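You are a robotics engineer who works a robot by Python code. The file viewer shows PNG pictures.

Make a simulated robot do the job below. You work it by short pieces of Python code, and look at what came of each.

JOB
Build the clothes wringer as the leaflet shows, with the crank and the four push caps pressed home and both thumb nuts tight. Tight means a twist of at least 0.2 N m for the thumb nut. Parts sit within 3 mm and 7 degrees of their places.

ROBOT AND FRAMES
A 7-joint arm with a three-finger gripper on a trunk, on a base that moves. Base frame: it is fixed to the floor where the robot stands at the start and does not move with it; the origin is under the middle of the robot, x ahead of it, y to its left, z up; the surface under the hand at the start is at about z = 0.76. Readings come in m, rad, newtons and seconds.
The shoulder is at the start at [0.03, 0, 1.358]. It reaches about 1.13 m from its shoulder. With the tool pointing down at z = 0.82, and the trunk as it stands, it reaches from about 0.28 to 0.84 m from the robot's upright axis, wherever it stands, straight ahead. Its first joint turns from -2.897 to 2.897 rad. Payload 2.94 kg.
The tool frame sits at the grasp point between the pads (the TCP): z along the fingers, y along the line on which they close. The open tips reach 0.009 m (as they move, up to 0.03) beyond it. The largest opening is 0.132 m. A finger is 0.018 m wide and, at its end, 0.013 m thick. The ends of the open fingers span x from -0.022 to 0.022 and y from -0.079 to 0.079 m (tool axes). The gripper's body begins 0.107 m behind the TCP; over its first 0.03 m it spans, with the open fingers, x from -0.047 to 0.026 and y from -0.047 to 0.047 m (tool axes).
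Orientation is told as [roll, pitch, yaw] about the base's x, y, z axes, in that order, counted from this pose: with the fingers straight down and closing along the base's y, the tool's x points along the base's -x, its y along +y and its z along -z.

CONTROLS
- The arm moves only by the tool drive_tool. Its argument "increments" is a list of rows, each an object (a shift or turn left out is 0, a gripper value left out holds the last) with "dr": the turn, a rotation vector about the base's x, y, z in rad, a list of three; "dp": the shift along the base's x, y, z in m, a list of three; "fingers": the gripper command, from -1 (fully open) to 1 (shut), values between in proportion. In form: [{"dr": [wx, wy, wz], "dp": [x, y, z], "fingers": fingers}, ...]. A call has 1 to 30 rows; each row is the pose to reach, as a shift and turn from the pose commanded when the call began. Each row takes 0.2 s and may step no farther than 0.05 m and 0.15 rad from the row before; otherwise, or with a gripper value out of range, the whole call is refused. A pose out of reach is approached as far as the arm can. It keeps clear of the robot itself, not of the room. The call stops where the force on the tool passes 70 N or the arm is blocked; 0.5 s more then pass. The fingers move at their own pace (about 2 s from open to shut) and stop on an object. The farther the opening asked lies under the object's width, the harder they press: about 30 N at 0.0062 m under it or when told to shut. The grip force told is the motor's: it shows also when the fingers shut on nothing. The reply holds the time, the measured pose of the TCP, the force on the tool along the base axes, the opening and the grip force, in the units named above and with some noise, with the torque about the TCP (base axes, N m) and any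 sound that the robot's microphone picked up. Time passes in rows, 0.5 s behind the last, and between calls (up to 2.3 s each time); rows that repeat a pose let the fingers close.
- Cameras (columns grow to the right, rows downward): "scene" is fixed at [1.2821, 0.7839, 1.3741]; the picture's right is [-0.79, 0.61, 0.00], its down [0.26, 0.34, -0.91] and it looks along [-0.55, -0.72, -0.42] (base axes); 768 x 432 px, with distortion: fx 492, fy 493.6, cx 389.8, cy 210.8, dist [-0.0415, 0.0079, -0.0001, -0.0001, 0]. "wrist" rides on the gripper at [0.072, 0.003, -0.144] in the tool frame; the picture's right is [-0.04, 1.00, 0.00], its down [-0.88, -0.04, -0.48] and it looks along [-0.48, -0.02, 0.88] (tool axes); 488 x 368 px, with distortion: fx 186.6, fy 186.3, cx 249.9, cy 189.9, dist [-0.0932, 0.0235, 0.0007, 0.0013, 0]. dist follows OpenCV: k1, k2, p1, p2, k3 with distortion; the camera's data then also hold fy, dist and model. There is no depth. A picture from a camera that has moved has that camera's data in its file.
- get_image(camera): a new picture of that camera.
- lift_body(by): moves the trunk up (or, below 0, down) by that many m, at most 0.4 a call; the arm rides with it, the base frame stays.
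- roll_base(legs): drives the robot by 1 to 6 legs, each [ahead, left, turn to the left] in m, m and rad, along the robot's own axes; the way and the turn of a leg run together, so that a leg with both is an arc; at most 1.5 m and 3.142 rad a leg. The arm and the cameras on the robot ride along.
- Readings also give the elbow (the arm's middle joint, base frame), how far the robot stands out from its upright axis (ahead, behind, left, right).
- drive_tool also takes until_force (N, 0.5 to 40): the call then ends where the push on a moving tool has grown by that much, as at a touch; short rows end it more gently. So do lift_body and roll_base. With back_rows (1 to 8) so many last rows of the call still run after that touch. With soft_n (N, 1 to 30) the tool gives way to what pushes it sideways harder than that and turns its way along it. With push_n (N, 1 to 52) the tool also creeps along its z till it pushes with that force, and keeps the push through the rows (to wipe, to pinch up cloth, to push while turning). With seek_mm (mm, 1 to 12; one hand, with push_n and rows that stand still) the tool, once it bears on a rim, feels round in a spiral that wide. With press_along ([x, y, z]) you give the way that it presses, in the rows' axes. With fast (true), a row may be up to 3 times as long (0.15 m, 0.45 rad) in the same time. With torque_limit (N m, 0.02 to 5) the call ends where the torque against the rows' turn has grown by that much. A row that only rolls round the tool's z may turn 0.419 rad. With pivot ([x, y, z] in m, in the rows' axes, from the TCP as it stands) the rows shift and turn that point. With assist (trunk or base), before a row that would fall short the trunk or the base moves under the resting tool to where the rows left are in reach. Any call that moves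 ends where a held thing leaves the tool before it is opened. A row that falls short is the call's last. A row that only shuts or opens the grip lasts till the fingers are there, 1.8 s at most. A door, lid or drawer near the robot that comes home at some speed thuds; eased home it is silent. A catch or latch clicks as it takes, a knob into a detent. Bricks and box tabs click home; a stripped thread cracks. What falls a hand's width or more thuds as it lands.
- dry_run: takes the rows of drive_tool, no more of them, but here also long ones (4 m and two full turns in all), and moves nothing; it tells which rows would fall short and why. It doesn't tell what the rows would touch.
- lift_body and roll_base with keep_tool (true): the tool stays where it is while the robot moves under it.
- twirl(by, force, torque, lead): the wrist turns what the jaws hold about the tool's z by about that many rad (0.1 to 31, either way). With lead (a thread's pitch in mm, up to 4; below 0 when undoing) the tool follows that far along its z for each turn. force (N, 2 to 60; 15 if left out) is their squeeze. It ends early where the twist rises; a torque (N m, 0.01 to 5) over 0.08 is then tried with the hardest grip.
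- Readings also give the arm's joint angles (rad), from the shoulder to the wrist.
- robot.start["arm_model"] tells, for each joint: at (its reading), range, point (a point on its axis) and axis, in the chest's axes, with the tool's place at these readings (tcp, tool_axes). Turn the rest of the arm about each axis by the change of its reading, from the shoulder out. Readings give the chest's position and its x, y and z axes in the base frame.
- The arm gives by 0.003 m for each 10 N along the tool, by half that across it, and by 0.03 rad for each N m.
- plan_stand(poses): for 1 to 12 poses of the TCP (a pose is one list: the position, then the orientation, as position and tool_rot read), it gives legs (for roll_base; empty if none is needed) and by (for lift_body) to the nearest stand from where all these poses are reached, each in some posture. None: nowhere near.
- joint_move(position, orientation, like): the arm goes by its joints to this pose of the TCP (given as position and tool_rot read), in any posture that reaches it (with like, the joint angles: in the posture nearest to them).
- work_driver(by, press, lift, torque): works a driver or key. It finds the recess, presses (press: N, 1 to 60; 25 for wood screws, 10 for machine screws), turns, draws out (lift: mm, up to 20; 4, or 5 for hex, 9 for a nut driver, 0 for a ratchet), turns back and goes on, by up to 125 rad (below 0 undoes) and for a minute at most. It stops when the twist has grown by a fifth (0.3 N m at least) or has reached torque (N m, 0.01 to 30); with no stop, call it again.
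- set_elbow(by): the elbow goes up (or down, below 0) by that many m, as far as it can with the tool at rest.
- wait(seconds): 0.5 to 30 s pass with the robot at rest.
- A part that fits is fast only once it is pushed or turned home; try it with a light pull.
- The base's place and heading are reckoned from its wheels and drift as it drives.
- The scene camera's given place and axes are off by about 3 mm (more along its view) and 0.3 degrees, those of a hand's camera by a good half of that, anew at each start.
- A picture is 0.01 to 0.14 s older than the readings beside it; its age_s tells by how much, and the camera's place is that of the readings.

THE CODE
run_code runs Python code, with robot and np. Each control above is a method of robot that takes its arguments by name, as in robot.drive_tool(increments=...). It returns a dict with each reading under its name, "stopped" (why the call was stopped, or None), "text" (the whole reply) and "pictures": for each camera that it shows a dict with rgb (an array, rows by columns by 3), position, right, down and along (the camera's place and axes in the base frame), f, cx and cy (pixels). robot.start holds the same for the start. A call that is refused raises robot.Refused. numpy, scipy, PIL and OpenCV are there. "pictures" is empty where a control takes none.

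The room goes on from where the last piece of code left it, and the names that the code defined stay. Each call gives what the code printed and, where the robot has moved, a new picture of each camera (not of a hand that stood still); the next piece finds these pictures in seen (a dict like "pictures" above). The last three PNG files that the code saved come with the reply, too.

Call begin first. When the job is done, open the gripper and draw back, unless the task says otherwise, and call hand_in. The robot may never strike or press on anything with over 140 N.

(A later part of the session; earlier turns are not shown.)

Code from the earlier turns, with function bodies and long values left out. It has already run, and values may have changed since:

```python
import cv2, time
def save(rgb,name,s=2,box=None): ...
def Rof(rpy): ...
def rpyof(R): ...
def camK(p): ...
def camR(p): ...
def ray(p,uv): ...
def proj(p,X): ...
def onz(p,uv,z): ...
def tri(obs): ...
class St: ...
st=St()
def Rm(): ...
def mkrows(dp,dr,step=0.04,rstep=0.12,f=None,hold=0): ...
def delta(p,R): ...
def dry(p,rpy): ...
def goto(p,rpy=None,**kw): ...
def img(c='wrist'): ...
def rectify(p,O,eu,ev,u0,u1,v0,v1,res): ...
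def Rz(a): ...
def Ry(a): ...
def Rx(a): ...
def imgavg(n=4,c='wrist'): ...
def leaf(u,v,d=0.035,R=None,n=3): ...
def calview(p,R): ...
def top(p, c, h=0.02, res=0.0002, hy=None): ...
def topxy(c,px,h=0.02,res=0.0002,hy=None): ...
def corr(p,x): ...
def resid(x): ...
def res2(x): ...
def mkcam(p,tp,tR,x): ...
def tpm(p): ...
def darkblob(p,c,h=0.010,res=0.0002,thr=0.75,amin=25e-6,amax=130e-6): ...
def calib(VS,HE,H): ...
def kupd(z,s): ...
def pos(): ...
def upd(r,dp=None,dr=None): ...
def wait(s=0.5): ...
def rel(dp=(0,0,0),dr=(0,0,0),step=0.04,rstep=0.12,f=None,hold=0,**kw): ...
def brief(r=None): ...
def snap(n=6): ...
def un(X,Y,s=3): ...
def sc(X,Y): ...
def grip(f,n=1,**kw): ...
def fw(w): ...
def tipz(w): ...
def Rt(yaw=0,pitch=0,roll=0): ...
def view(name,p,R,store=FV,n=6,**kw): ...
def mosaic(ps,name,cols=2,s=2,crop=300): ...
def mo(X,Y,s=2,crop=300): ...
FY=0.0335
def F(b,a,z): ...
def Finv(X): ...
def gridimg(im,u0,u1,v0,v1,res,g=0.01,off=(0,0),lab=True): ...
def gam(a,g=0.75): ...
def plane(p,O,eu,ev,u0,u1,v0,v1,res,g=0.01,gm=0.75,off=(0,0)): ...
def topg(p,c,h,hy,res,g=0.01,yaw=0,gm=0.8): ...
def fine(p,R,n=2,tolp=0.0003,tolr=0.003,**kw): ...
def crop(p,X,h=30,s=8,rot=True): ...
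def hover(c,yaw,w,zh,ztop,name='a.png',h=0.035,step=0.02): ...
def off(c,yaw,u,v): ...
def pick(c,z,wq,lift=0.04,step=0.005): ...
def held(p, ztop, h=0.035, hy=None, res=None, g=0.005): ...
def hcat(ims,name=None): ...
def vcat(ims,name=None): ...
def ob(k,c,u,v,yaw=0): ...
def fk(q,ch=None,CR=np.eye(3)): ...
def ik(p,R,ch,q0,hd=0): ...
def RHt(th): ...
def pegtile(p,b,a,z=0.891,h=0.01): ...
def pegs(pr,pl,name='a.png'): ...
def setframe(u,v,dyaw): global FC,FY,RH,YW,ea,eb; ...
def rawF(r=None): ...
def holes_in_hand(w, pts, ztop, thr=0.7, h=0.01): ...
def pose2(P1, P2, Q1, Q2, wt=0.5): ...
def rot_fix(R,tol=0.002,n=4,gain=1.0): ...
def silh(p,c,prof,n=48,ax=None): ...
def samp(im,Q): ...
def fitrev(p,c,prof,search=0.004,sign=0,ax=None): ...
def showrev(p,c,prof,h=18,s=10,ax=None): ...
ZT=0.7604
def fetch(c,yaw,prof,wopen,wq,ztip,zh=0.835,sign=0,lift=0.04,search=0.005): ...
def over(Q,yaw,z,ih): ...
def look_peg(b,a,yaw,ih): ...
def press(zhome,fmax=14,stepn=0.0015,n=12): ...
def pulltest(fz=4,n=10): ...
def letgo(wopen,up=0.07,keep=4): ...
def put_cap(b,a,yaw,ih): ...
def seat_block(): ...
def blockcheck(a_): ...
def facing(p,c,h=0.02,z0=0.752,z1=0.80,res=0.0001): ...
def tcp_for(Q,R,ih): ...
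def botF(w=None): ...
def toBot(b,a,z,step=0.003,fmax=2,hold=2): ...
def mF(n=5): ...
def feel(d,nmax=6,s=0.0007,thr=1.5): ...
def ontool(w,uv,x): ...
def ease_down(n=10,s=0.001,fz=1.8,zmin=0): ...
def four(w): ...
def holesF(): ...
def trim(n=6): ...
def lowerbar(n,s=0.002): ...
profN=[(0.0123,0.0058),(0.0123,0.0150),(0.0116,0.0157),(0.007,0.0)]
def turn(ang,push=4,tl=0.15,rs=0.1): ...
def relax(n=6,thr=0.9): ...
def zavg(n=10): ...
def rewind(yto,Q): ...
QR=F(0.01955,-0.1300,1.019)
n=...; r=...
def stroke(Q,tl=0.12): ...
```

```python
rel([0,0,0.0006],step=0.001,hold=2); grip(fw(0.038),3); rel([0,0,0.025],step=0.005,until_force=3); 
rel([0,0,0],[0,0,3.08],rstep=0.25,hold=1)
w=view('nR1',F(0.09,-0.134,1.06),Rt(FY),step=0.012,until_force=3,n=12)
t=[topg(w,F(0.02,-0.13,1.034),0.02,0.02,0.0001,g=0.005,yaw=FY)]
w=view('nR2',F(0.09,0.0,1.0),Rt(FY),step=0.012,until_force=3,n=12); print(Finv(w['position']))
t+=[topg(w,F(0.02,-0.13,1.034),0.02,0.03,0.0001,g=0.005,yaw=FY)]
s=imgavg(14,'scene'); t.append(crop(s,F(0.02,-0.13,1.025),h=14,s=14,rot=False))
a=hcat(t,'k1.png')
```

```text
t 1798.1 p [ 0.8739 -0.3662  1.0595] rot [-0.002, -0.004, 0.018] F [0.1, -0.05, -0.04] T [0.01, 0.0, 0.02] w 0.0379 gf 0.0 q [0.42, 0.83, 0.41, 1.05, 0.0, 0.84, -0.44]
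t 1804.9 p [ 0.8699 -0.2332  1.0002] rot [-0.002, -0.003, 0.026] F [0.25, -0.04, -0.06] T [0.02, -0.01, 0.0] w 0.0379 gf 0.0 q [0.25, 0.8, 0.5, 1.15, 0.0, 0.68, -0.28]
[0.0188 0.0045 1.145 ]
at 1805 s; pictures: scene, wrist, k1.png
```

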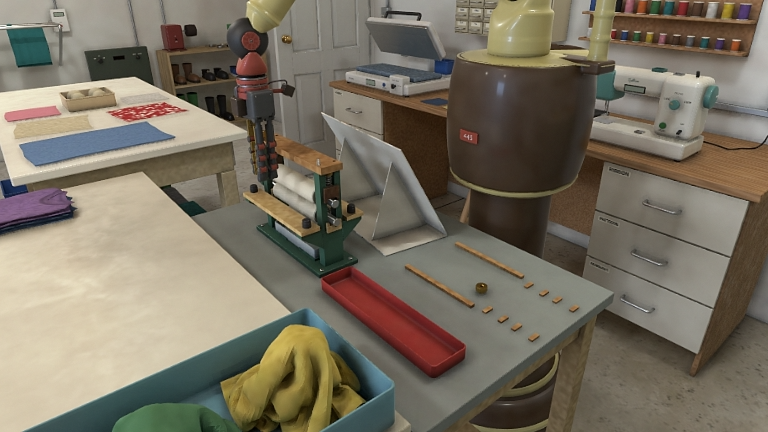

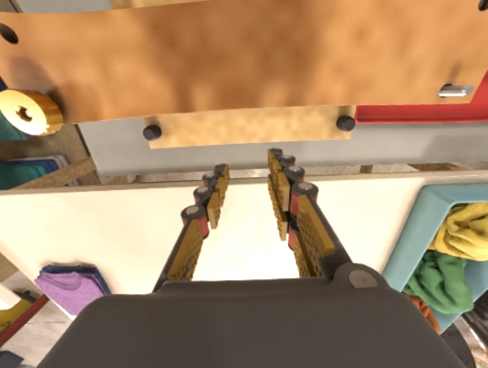

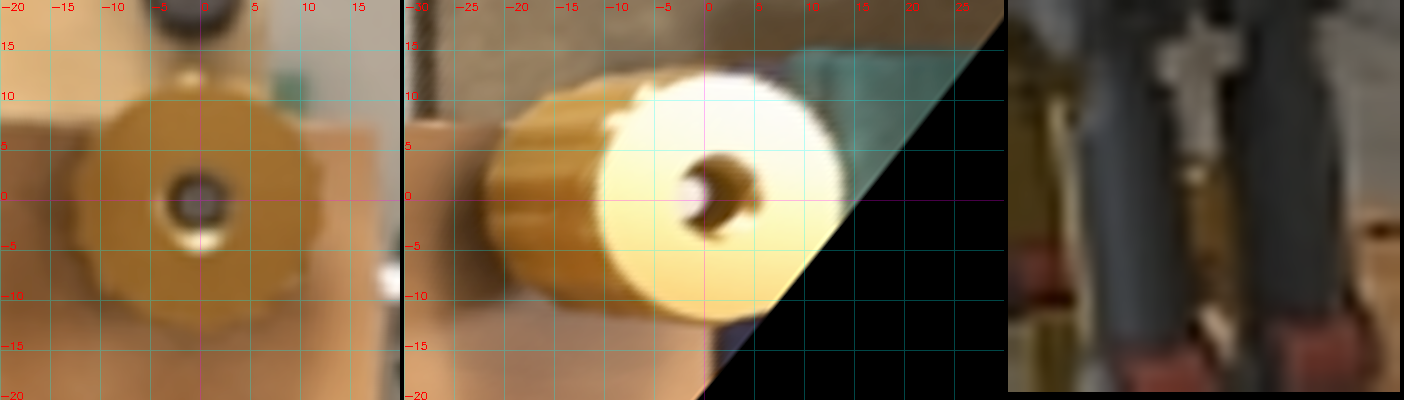

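```python
rel([0,0,0.10],step=0.02)
R=Rt(1.72); P=tcp_for(F(0.0196,-0.130,1.0185),R,st.ih)
goto([P[0],P[1],1.10],R,step=0.02,rstep=0.12); goto([P[0],P[1],1.075],R,step=0.01,hold=2); fine([P[0],P[1],1.075],R,n=2,tolr=0.006)
r=goto(P,R,step=0.004,until_force=3,hold=3); print(zavg(5)); fine(P,R,n=1,tolr=0.006)
grip(fw(0.016),4); print(botF().round(1),rawF().round(1),st.r['gripper_width'],st.r['gripper_force']); relax(3,1.5)
def turns(tl=0.12):
    for i in range(7):
        r=turn(-0.8,push=2.5,tl=tl,rs=0.06)
        if r['stopped'] or abs(r['wrist_torque'][2])>tl: print(r['stopped']); return True
        if np.abs(rawF()[:2]).max()>4: relax(3,1.5)
        if r['joint angles'][6]>2.1: break
    return False
def rewind(yto,Q,z):
    fz=rawF()[2]; rel([0,0,fz*0.0003],step=0.001,hold=2)
    grip(fw(0.036),3)
    q7=st.r['joint angles'][6]; ang=q7-yto
    rel([0,0,0],[0,0,ang],rstep=0.25,hold=2); zavg(4)
    y=st.r['tool_rot'][2]; R=Rt(y); P=tcp_for(Q,R,st.ih); P[2]=z
    fine(P,R,n=2,tolr=0.006); grip(fw(0.016),4); print('regrip',botF().round(1),rawF().round(1),st.r['gripper_width'],st.r['gripper_force'],st.r['joint angles'][6])
    relax(3,1.5)
done=turns()
if not done:
    rewind(-2.2,QR,1.0515); done=turns()
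```

```text
[  18.76 -131.78 1018.1 ]
[  18.7 -127.7 1018.2] [-2.  -0.7 -0.1] 0.024 27.6
relaxed [-0.6  0.6  0.2] [  18.6 -127.5 1017.6]
0.923 [  20.3 -128.4 1017.7] [4.9 0.7 2.6] [-0.04, -0.04, 0.01] 0.024 -1.4 []
relaxed [ 1.3 -0.2  2.9] [  20.7 -128.5 1017.7]
0.126 [  21.9 -128.9 1018.1] [ 4.6 -3.9  3. ] [-0.01, -0.02, 0.0] 0.024 -0.58 []
relaxed [ 1.4 -0.7  4.1] [  22.6 -129.4 1018.1]
-0.68 [  22.3 -130.8 1017. ] [-1.4 -7.3  2.4] [-0.06, 0.02, 0.02] 0.024 0.23 []
relaxed [ 0.  -1.2  3. ] [  22.1 -131.5 1017. ]
-1.478 [  20.9 -132.5 1016. ] [-2.6 -5.   2.4] [-0.06, -0.02, 0.01] 0.024 1.02 []
relaxed [ 1.1 -0.2  2.7] [  20.6 -132.8 1015.9]
-2.281 [  18.9 -132.3 1016.8] [-3.6 -1.1  2.3] [0.02, 0.1, 0.02] 0.024 1.82 []
-3.082 [  17.4 -130.3 1017.4] [-6.4  2.6  3.2] [0.08, 0.16, 0.04] 0.024 2.61 []
relaxed [-2.2  2.3 -0.1] [  16.9 -130.1 1017.4]
regrip [  19.8 -130.8 1017.4] [ 1.3  0.  -0.1] 0.0239 29.2 -2.204
relaxed [0.1 0.6 0.4] [  19.6 -130.1 1017.5]
0.923 [  18.2 -131.7 1017. ] [-1.9  2.   2.8] [0.15, 0.16, 0.02] 0.0239 -1.39 []
0.126 [  17.3 -130.2 1016.8] [-3.3  3.5  2.4] [0.13, 0.05, 0.03] 0.0239 -0.59 []
-0.225 [  17.3 -129.7 1016.7] [-0.9  2.6  1.2] [-0.02, 0.09, -0.08] 0.0239 -0.24 ['stopped in row 7: the torque grew by the amount asked; the commanded pose is now the measured one']
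stopped in row 7: the torque grew by the amount asked; the commanded pose is now the measured one
at 1908 s; pictures: scene, wrist
```

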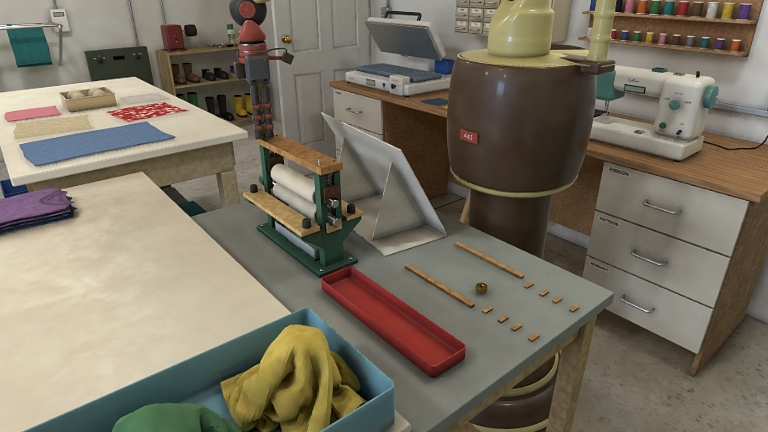

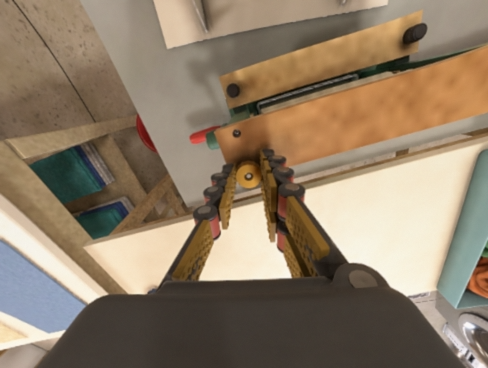

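```python
grip(1.0,3); relax(4,1.0)
def Tz(n=4):
    T=[]
    for i in range(n): r=robot.wait(seconds=0.5); T.append(r['wrist_torque'])
    st.r=r; return np.mean(T,0)
print('T0',Tz().round(3),st.r['tool_rot'],st.r['gripper_force'])
def tighten(goal=0.33,n=14,s=0.015):
    for i in range(n):
        r=robot.drive_tool(increments=[dict(dr=[0,0,-s])]*3,torque_limit=0.5); upd(r)
        T=Tz(3); print(st.r['tool_rot'][2],T.round(3),rawF().round(1),r['stopped'],r.get('heard',''))
        if T[2]>goal or r['stopped'] or 'heard' in r['text']: break
    return T
T=tighten()
```

```text
relaxed [ 1.   0.1 -0.2] [  17.3 -129.6 1016.7]
T0 [-0.12   0.008  0.008] [-0.005, 0.005, -0.217] 28.3
-0.227 [-0.01  -0.047  0.07 ] [ 1.8 -0.5  0. ] None 
-0.245 [-0.027 -0.043  0.037] [ 1.3 -0.3 -0.6] None 
-0.261 [-0.007 -0.033  0.033] [ 1.6 -0.5  0.2] None 
-0.277 [-0.01  -0.047  0.063] [ 1.4 -0.3  0.2] None 
-0.293 [-0.033 -0.03   0.06 ] [ 1.3 -0.   0.5] None 
-0.308 [-0.02 -0.03  0.07] [ 1.4 -0.5  0.2] None 
-0.319 [-0.027 -0.03   0.05 ] [ 1.3 -0.3  0.1] None 
-0.336 [-0.003 -0.033  0.033] [ 1.7 -0.9  0.1] None 
-0.35 [0.007 0.013 0.053] [-2.2  2.1  0.3] None 
-0.366 [0.053 0.003 0.063] [ 0.9 -0.1 -0.1] None 
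-0.382 [-0.053 -0.02   0.067] [ 1.2 -0.6  0.2] None 
-0.397 [-0.03  -0.04   0.077] [ 1.9 -0.2 -0.2] None 
-0.411 [-0.027 -0.033  0.063] [ 1.4 -0.5  0.4] None 
-0.425 [-0.013 -0.037  0.057] [ 1.4 -0.7  0.1] None
at 1945 s; pictures: scene, wrist
```

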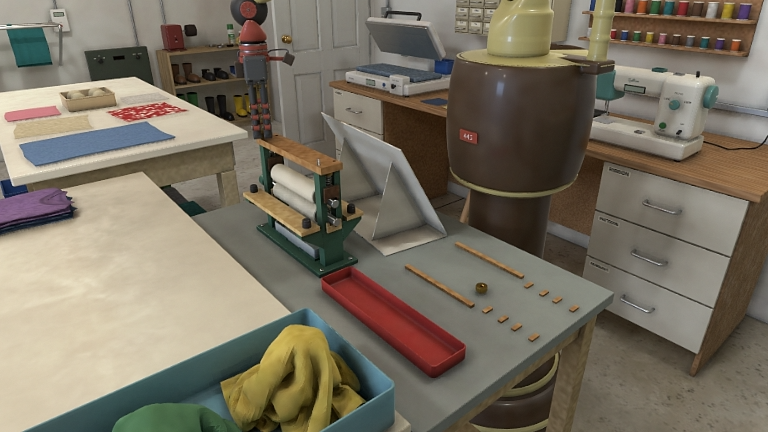

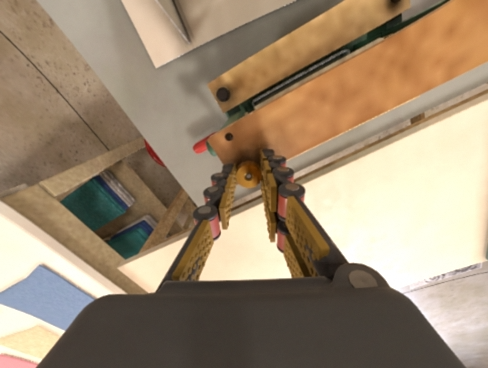

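```python
def tighten(goal=0.33,n=14,s=0.08):
    for i in range(n):
        r=robot.drive_tool(increments=[dict(dr=[0,0,-s/2]),dict(dr=[0,0,-s])]+[dict(dr=[0,0,-s])]*2,torque_limit=0.25); upd(r)
        T=Tz(3); print(st.r['tool_rot'][2],T.round(3),rawF().round(1),botF().round(1),r['stopped'],r.get('heard',''))
        if T[2]>goal or r['stopped'] or 'heard' in r['text'] or st.r['joint angles'][6]>2.6: break
        if np.abs(rawF()[:2]).max()>4: relax(2,1.5)
    return T
T=tighten()
```

```text
-0.506 [-0.033 -0.057  0.057] [ 1.8 -0.1 -0.1] [  18.3 -129.8 1017.5] None 
-0.586 [0.   0.01 0.05] [1.3 3.9 0.8] [  18.4 -129.6 1017.5] None 
-0.662 [0.    0.033 0.047] [-1.2  2.3  0. ] [  18.5 -129.6 1017.5] None 
-0.742 [0.047 0.05  0.07 ] [-1.7  2.5  0.2] [  18.6 -129.4 1017.5] None 
-0.829 [0.037 0.037 0.057] [0.7 4.8 0.3] [  18.7 -129.4 1017.5] None 
relaxed [0.4 1.  0. ] [  18.7 -128.9 1017.5]
-0.901 [-0.043 -0.027  0.097] [ 1.7 -0.3 -0.2] [  18.8 -129.3 1017.5] None 
-0.99 [-0.017 -0.08   0.083] [ 1.5 -0.1 -0.1] [  19.8 -128.1 1017. ] None 
-1.062 [-0.023 -0.047  0.06 ] [ 1.8 -0.6 -0.2] [  20.1 -128.2 1017. ] None 
-1.143 [-0.02  -0.053  0.067] [ 1.9 -0.5 -0.4] [  20.1 -128.2 1017. ] None 
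-1.225 [-0.03  -0.03   0.083] [ 1.4 -0.8 -0.1] [  20.3 -128.2 1017. ] None 
-1.3 [ 0.003 -0.037  0.077] [ 1.8 -0.8 -0.1] [  20.4 -128.2 1017. ] None 
-1.387 [-0.01 -0.04  0.09] [ 1.7 -0.6 -0. ] [  20.6 -128.2 1017. ] None 
-1.467 [-0.007 -0.043  0.107] [ 3.5  2.3 -0.2] [  20.7 -128.2 1017. ] None 
-1.544 [ 0.02  -0.037  0.087] [ 3.6  1.8 -0.2] [  19.8 -128.3 1017. ] None
at 1989 s; pictures: scene, wrist
```

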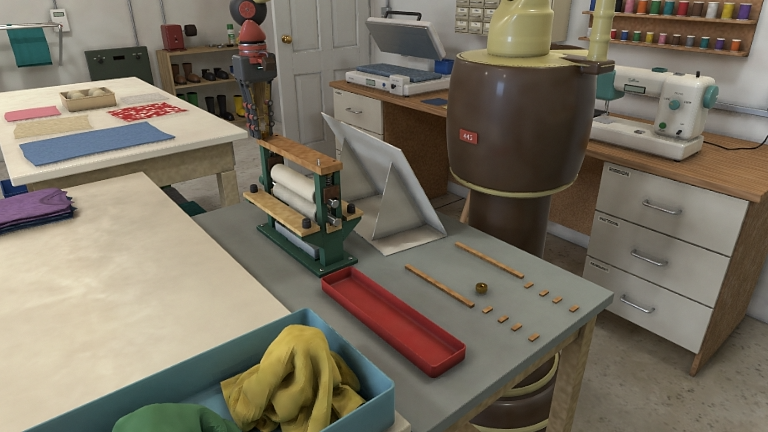

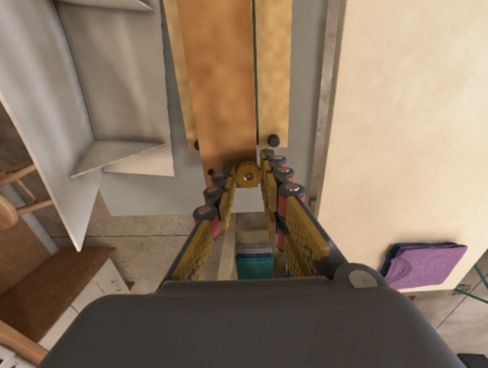

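```python
w=snap(14); t=[held(w,0.776,h=0.02,res=0.00008,g=0.005)]
T=tighten(n=10,s=0.14)
w=snap(14); t.append(held(w,0.776,h=0.02,res=0.00008,g=0.005)); a=hcat(t,'k1.png')
```

```text
-1.673 [ 0.003 -0.06  -0.02 ] [ 1.7 -0.3 -0.2] [  20.1 -128.3 1017. ] stopped in row 3: the torque grew by the amount asked; the commanded pose is now the measured one
at 1991 s; pictures: scene, wrist, k1.png
```

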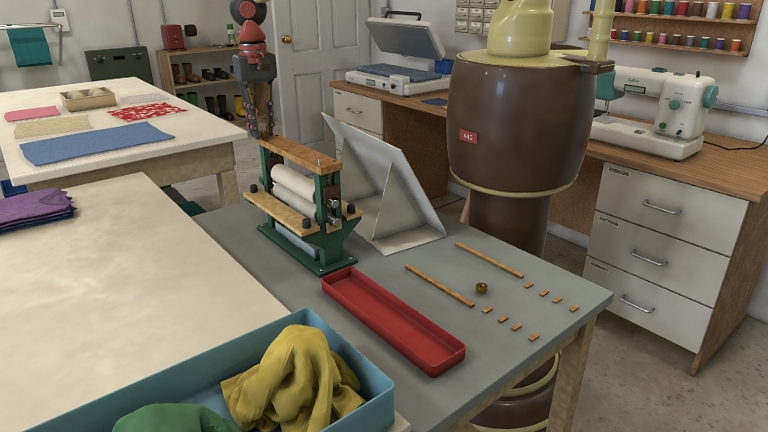

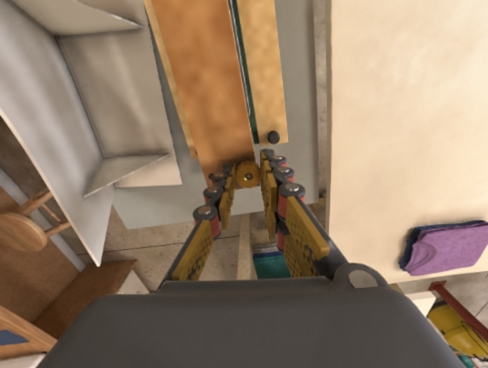

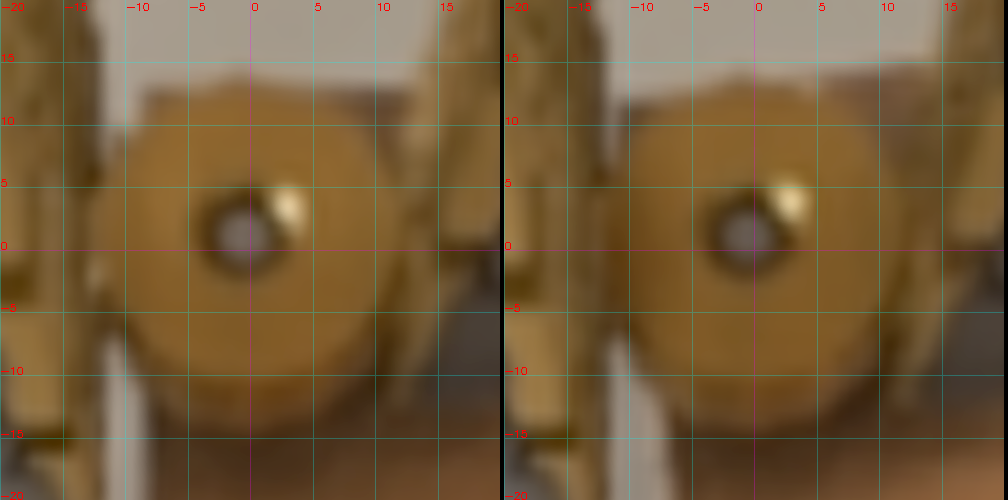

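```python
def creep(goal=0.33,n=14,s=0.01):
    for i in range(n):
        r=robot.drive_tool(increments=[dict(dr=[0,0,-s])]*2); upd(r); T1=r['wrist_torque'][2]
        T=Tz(3); print(st.r['tool_rot'][2],T1,T.round(3),rawF().round(1),r['stopped'],r.get('heard',''))
        if T[2]>goal or r['stopped'] or 'heard' in r['text']: break
    return T
T=creep(n=10)
```

```text
-1.682 0.2 [-0.013 -0.057  0.093] [-1.7  2.   0.3] None 
-1.688 0.18 [-0.02  -0.113  0.087] [-1.9  2.   0.9] None 
-1.693 0.1 [-0.04  -0.08   0.117] [-2.   2.5  0.3] None 
-1.709 0.25 [-0.03  -0.073  0.11 ] [-1.8  2.1  0.3] None 
-1.715 0.15 [-0.013 -0.083  0.13 ] [ 1.3  0.6 -0.3] None 
-1.723 0.22 [-0.013 -0.05   0.1  ] [ 1.6 -0.4  0.4] None 
-1.738 0.25 [-0.04 -0.04  0.09] [ 1.7 -0.5 -0.1] None 
-1.743 0.19 [-0.007 -0.043  0.113] [ 1.1 -0.5  0.1] None 
-1.756 0.25 [-0.033 -0.063  0.12 ] [ 1.8 -0.7 -0.1] None 
-1.765 0.2 [-0.03  -0.047  0.11 ] [ 1.5 -0.6  0.1] None
at 2011 s; pictures: scene, wrist
```

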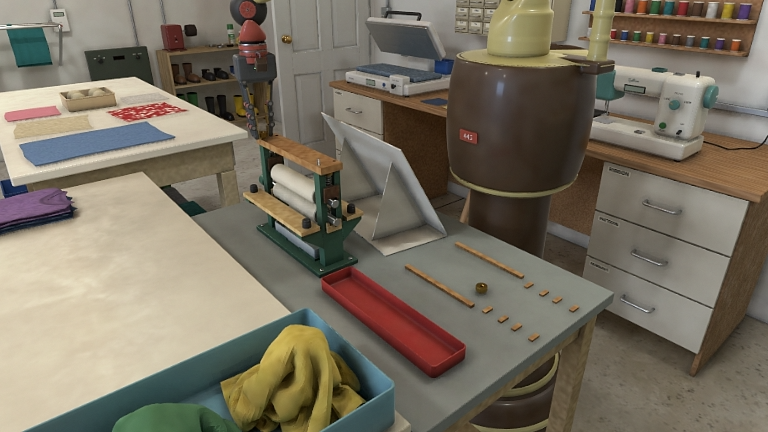

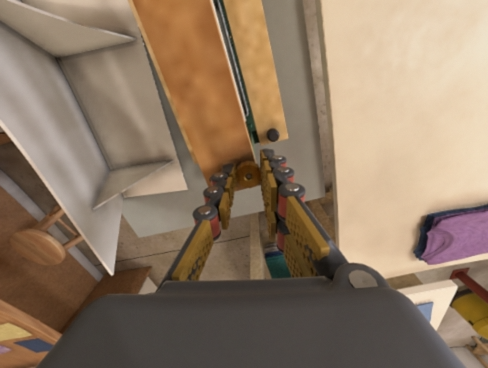

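```python
def knurl(Q,ztop=1.0325):
    # look straight down on the nut with the hand beyond it
    z0=pos()[2]; rel([0,0,1.085-z0],step=0.008,until_force=4)
    goto([pos()[0],pos()[1],1.085],Rt(FY),rstep=0.25)
    b,a_,_=Finv(Q); goto(F(b+0.071,a_-0.004,1.07),Rt(FY),step=0.02); goto(F(b+0.071,a_-0.004,1.0),Rt(FY),step=0.012,until_force=3,hold=4); w=snap(16)
    rel([0,0,0.085],step=0.02)
    return w
def kphase(w,Q,ztop=1.0325):
    c=np.array([Q[0],Q[1],ztop]); im=w['rgb'].astype(float); th=np.linspace(0,2*np.pi,360,endpoint=False)
    rr=np.arange(0.009,0.016,0.0001); out=np.zeros((len(rr),360,3))
    for i,r_ in enumerate(rr): out[i]=samp(im,proj(w,c+r_*np.c_[np.cos(th),np.sin(th),0*th]))
    return out
rel([0,0,0],[0,0,0.003],hold=2); grip(fw(0.038),3)
K1=knurl(QR); a=vcat([hcat([topg(K1,[QR[0],QR[1],1.0325],0.018,0.018,0.00006,g=0.005,yaw=0)]),hcat([cv2.resize(kphase(K1,QR).astype(np.uint8),None,fx=3,fy=3)])],'k1.png')
```

```text
at 2024 s; pictures: scene, wrist, k1.png
```

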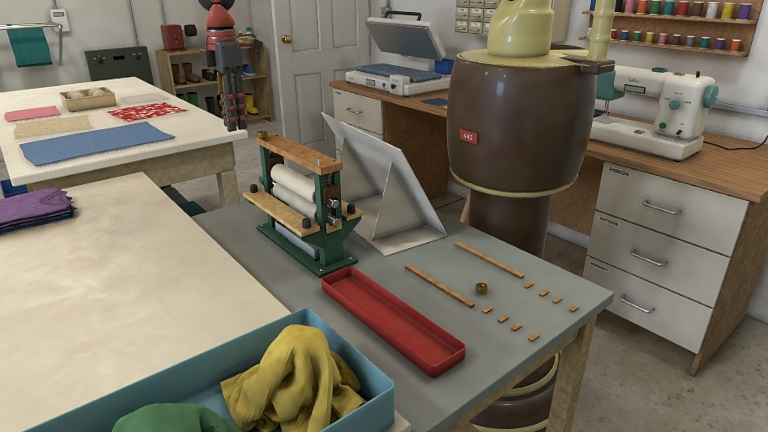

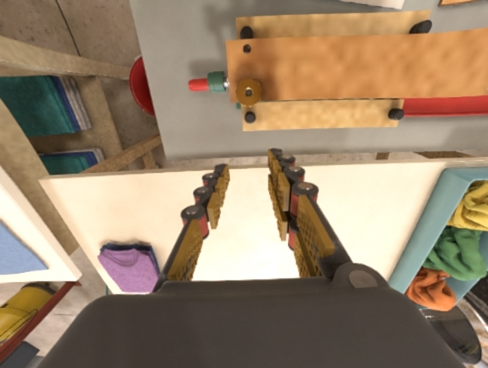

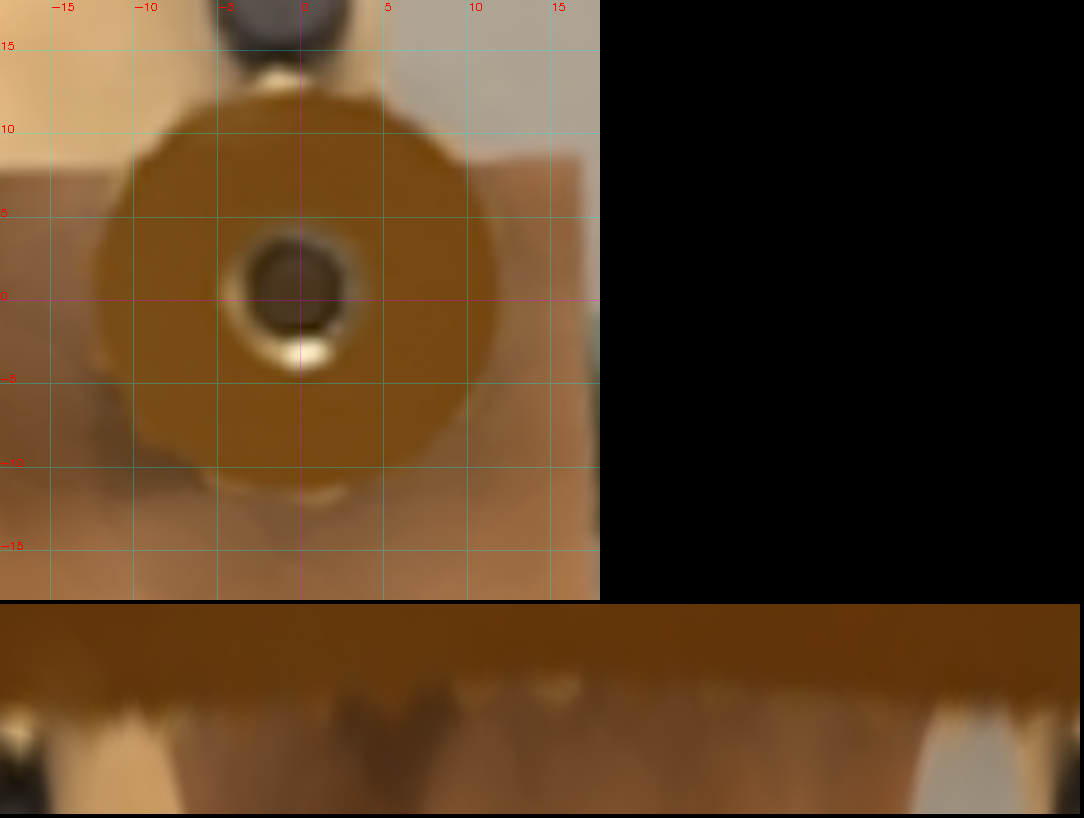

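```python
def regrip(Q,z=1.0505,yaw=None):
    R=Rt(FY if yaw is None else yaw); P=tcp_for(Q,R,st.ih); P[2]=z
    goto([P[0],P[1],1.085],R,step=0.02,rstep=0.2); goto([P[0],P[1],1.068],R,step=0.008,hold=3); zavg(4); fine([P[0],P[1],1.068],R,n=1,tolr=0.006)
    r=goto(P,R,step=0.004,until_force=3,hold=3); zavg(5)
    d=P-pos()
    if np.linalg.norm(d)>0.0004: rel(d,hold=3)
    grip(1.0,4); print('grip',botF().round(1),rawF().round(1),st.r['gripper_width'],st.r['gripper_force']); relax(3,1.5)
regrip(QR)
def probe(ang,tl,n=None):
    n=n or int(np.ceil(ang/0.02)); y0=st.r['tool_rot'][2]; T0_=st.r['wrist_torque'][2]
    r=robot.drive_tool(increments=[dict(dr=[0,0,-ang*i/n]) for i in range(1,n+1)],pivot=(Rm()@st.ih).tolist(),torque_limit=tl); upd(r)
    print('from T',T0_,'turned',round(y0-r['tool_rot'][2],3),'T',r['wrist_torque'],r['wrist_force'],r['stopped'],r.get('heard',''))
    return r
r=probe(0.25,0.33)
```

```text
grip [  19.3 -130.4 1017.1] [-0.1 -0.7 -0.1] 0.0241 29.8
relaxed [-0.6  0.6  0.2] [  19. -131. 1017.]
from T 0.01 turned 0.236 T [0.16, 0.07, 0.21] [-2.4, 3.5, -0.4] None
at 2049 s; pictures: scene, wrist
```

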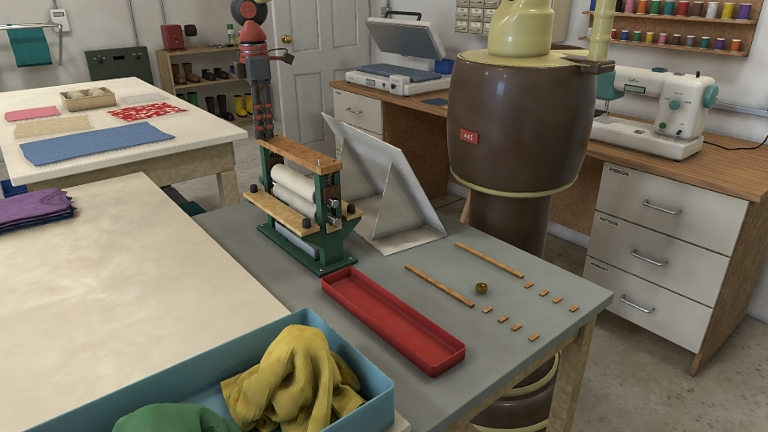

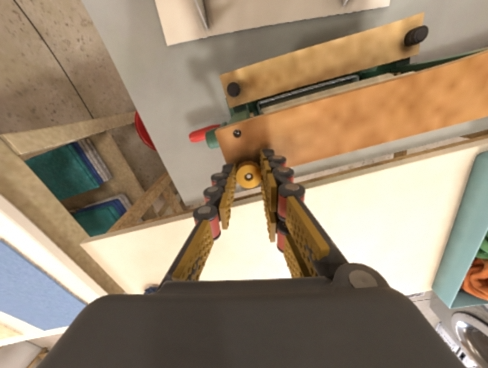

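```python
rel([0,0,0],[0,0,0.003],hold=2); grip(fw(0.038),3)
K2=knurl(QR)
a=vcat([hcat([topg(K,[QR[0],QR[1],1.0325],0.018,0.018,0.00007,g=0.005,yaw=0,gm=0.7) for K in (K1,K2)])]+[hcat([cv2.resize(kphase(K,QR).astype(np.uint8),None,fx=3,fy=2)]) for K in (K1,K2)],'k1.png')
```

```text
at 2060 s; pictures: scene, wrist, k1.png
```

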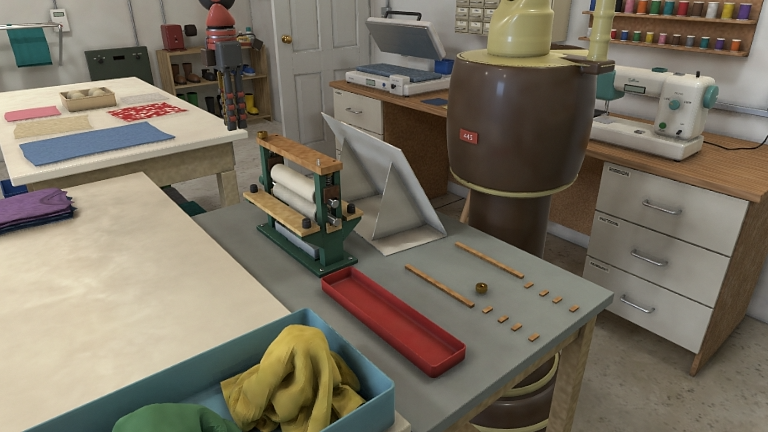

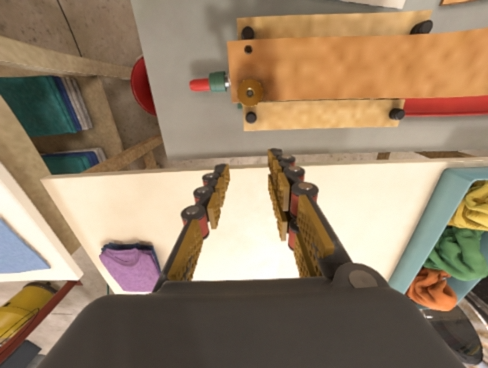

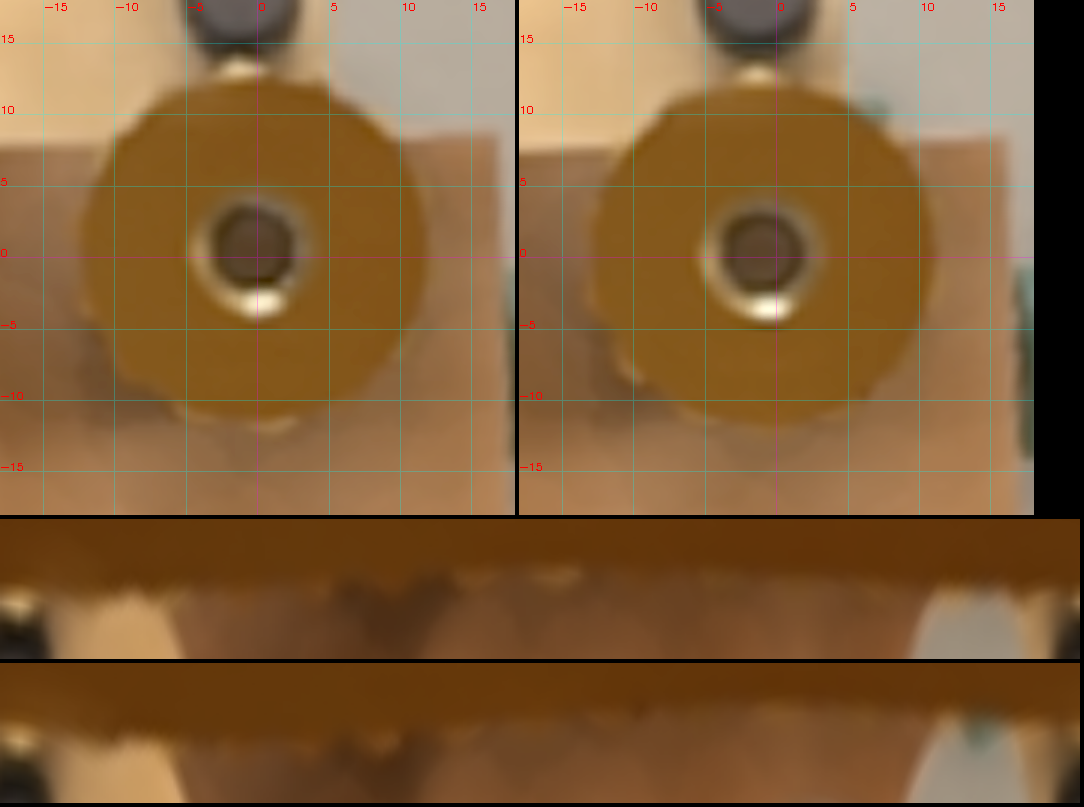

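```python
regrip(QR,yaw=0.6)
for i in range(8):
    rel([0,0,0],[0,0,0.003],hold=1); T0_=Tz(3)[2]
    r=probe(0.25,max(0.05,0.36-T0_)); print('   base',T0_.round(3),'rest',Tz(2).round(2),botF().round(1))
    if r['stopped'] or 'heard' in r['text']: break
    if np.abs(rawF()[:2]).max()>4: relax(2,1.5)
```

```text
grip [  19.7 -129.9 1017. ] [-0.3  0.6  0.1] 0.0246 30.3
relaxed [-0.6  1.1  0.3] [  19.8 -130.  1016.9]
from T -0.02 turned 0.177 T [-0.01, 0.05, 0.0] [-0.7, 1.0, 0.0] stopped in row 11: the torque grew by the amount asked; the commanded pose is now the measured one 
   base -0.03 rest [-0.02  0.01 -0.01] [  19.3 -130.  1016.6]
at 2081 s; pictures: scene, wrist
```

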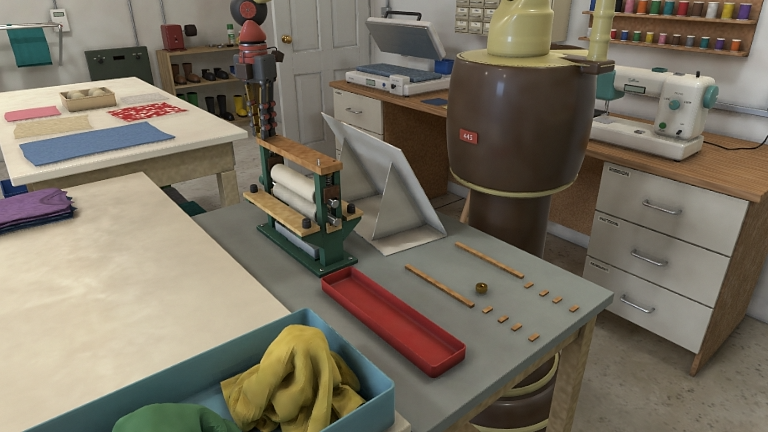

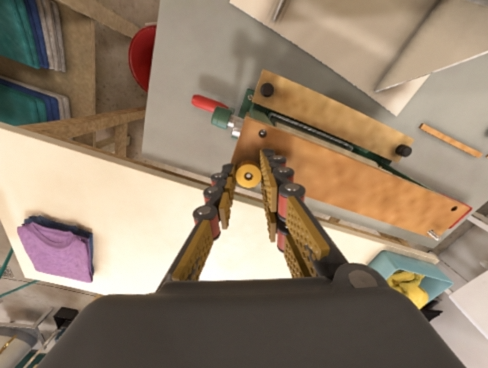

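```python
for i in range(2):
    T0_=Tz(3)[2]; r=probe(0.12,0.30,n=12); print('   base',T0_.round(3))
for s_ in (0.02,0.02):
    r=robot.drive_tool(increments=[dict(dr=[0,0,-s_])]); upd(r); print(r['tool_rot'][2],r['wrist_torque'],[robot.wait(seconds=0.5)['wrist_torque'][2] for k in range(4)])
```

```text
from T 0.01 turned 0.007 T [-0.03, 0.0, -0.05] [1.1, -0.9, -0.1] stopped in row 4: the torque grew by the amount asked; the commanded pose is now the measured one 
   base 0.013
from T 0.0 turned 0.01 T [-0.03, -0.04, -0.09] [1.6, -0.8, 0.5] stopped in row 4: the torque grew by the amount asked; the commanded pose is now the measured one 
   base -0.013
0.395 [-0.08, -0.01, 0.32] [0.16, 0.11, 0.1, 0.11]
0.377 [-0.02, -0.05, 0.41] [0.16, 0.1, 0.09, 0.08]
at 2091 s; pictures: scene, wrist
```

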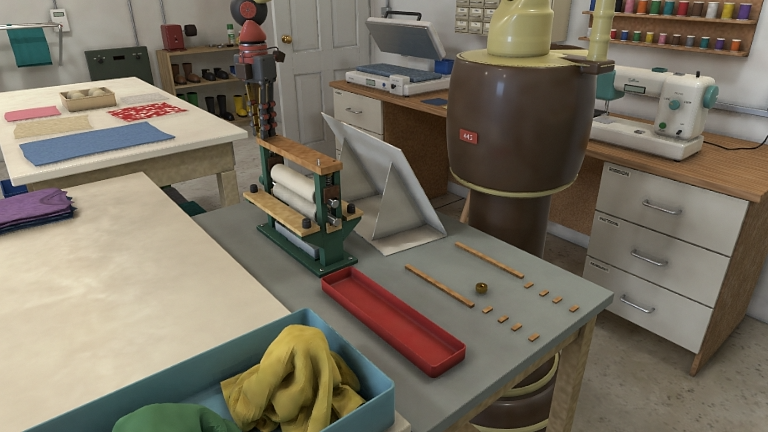

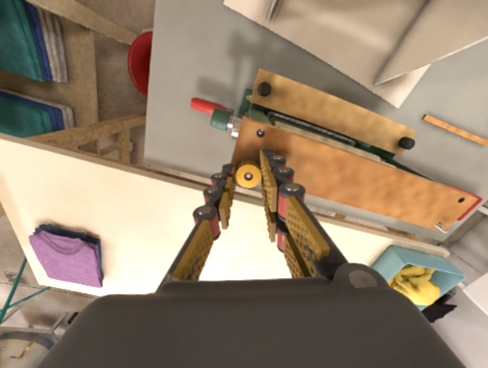

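```python
rel([0,0,0],[0,0,0.003],hold=2)
r=robot.twirl(by=0.6,force=30,torque=0.28,lead=1.0); upd(r); print(r['text'])
```

```text
clock: 2102.6
position: [0.8023, -0.3655, 1.05]
tool_rot: [0.004, 0.0, 0.311]
wrist_force: [0.5, 0.4, 1.5]
mean force: [-0.45, -0.31, 0.09]
wrist_torque: [0.0, -0.03, 0.03]
gripper_width: 0.0371
gripper_force: 0.1
joint angles: [0.468, 0.668, 0.527, 1.229, 0.005, 0.714, -0.782]
elbow: [0.5247, -0.2258, 1.6058]
trunk travel left (down, up): [-0.452, 0.088]
robot x, y, heading: [0.1743, -0.065, 0.002]
stands out: [0.696, 0.278, 0.271, 0.362]
chest position: [0.1779, -0.0674, 1.3863]
chest axes: [[1.0, 0.0013, -0.0055], [-0.0013, 1.0, 0.0016], [0.0055, -0.0016, 1.0]]
fingers rolled: 0.017
strokes: 2
stopped: the twist at the wrist rose to the torque asked for
at 2103 s; pictures: scene, wrist
```

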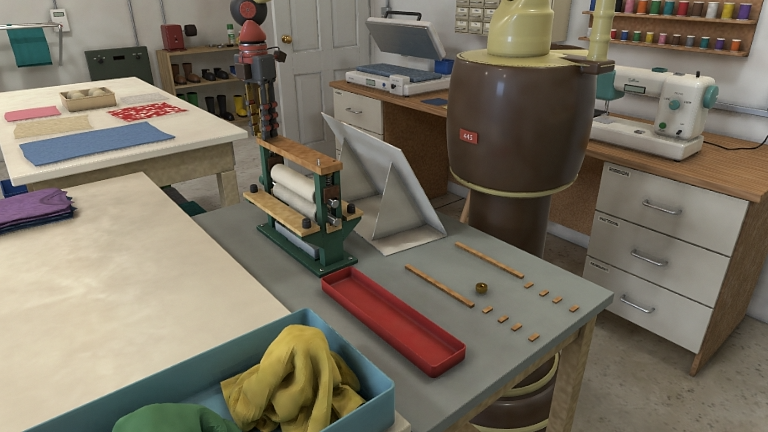

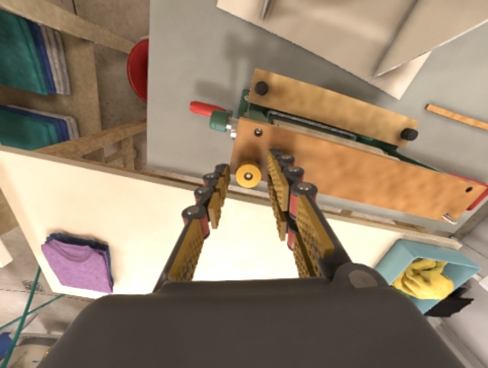

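```python
rel([0,0,0.025],step=0.005,until_force=3); rel([0,0,1.11-pos()[2]],step=0.02)
goto([0.76,0.05,1.11],Rt(0),step=0.035); goto([0.58,0.193,1.0],Rt(0),step=0.03); 
w=view('n2a',[0.58,0.193,0.86],Rt(0),step=0.015,until_force=3,n=10)
a=hcat([topg(w,[0.575,0.193,0.776],0.04,0.04,0.00012,g=0.005)],'k1.png')
```

```text
t 2117.7 p [0.5793 0.1921 0.8595] rot [0.003, 0.001, 0.003] F [0.18, 0.21, -0.25] T [0.0, -0.03, 0.01] w 0.0371 gf 0.1 q [-0.59, 0.64, 0.88, 1.49, 0.01, 0.12, 0.58]
at 2118 s; pictures: scene, wrist, k1.png
```

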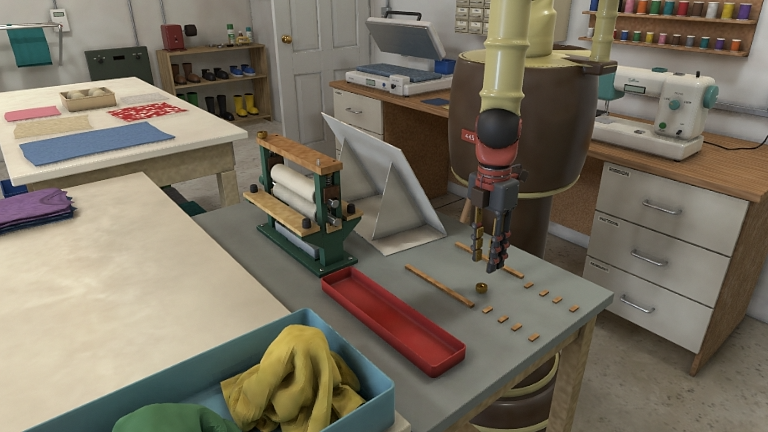

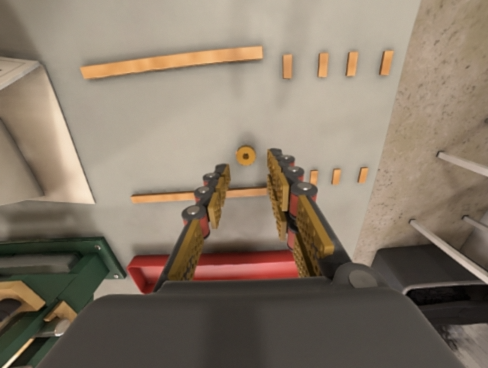

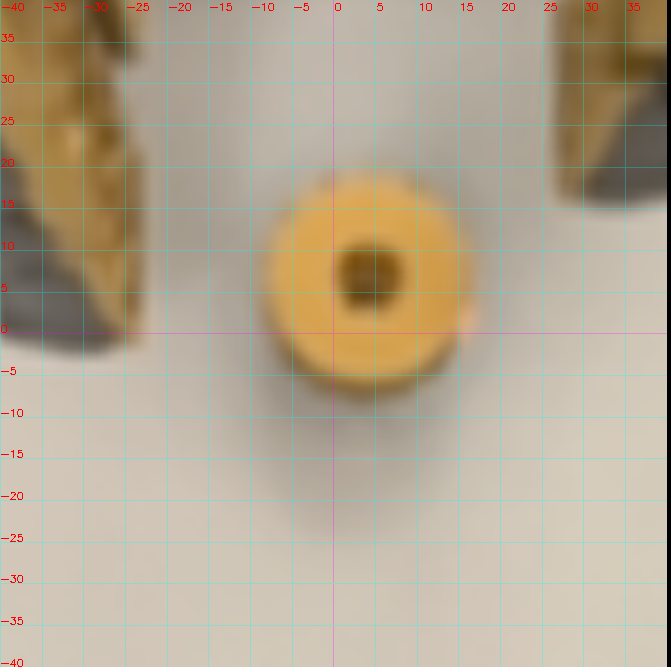

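```python
w,t=fetch([0.5819,0.1887],0,profN,0.036,0.018,ZT+0.005,zh=0.835,lift=0.04)
assert w is not None
t.append(held(w,0.776,h=0.02,res=0.0001,g=0.002)); a=hcat(t,'k2.png')
st.ih=np.array([st.inhand[0]+0.0006,st.inhand[1]-0.0004,st.inhand[2]]); print(st.ih)
goto([0.62,0.17,1.0],Rt(0.2),step=0.025); goto([0.75,0.02,1.11],Rt(1.0),step=0.025)
yn=2.1; Rn=Rt(yn); P=tcp_for(F(0.0203,0.1303,1.070),Rn,st.ih); dry(P,[0,0,yn])
goto([P[0],P[1],1.11],Rn,step=0.02,rstep=0.12,hold=3); wait(1); zavg(4); fine(P,Rn,tolr=0.005); print(zavg(6))
w=snap(14); brief()
a=hcat([topg(w,F(0.02,0.13,z),0.015,0.015,0.00006,g=0.002,yaw=FY) for z in (1.031,1.0172)]+[held(w,0.776,h=0.02,res=0.00008,g=0.002)],'k1.png')
```

```text
seen at [0.5815 0.1884 0.7604] shift [-0.4 -0.3  0. ] 1.44
t 2124.0 p [0.5812 0.188  0.794 ] rot [-0.005, -0.005, 0.004] F [-0.3, 0.1, -0.1] T [0.0, -0.04, 0.03] w 0.0359 gf 0.1 q [-0.58, 0.8, 0.89, 1.37, -0.08, 0.07, 0.66]
t 2125.6 p [0.5841 0.1867 0.7934] rot [-0.007, -0.002, 0.006] F [0.15, 0.03, 0.13] T [0.0, 0.0, 0.0] w 0.0244 gf 28.6 q [-0.58, 0.8, 0.89, 1.37, -0.07, 0.08, 0.65]
t 2127.0 p [0.5828 0.1871 0.8336] rot [-0.007, -0.002, 0.004] F [-0.28, 0.18, -0.12] T [-0.05, 0.01, 0.01] w 0.0244 gf 28.1 q [-0.59, 0.7, 0.89, 1.45, -0.05, 0.1, 0.64]
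in hand [-0.7  0.9 33. ] 1.87
[-0.0001  0.0005  0.033 ]
every row is in reach
[  20.33  131.   1070.78]
t 2140.7 p [ 0.7972 -0.1036  1.1038] rot [-0.001, -0.004, 2.099] F [-0.34, 0.14, -0.61] T [0.03, -0.02, -0.04] w 0.0244 gf 28.7 q [0.07, 0.42, 0.59, 1.46, 0.01, 0.66, -2.17]
at 2141 s; pictures: scene, wrist, k2.png, k1.png
```

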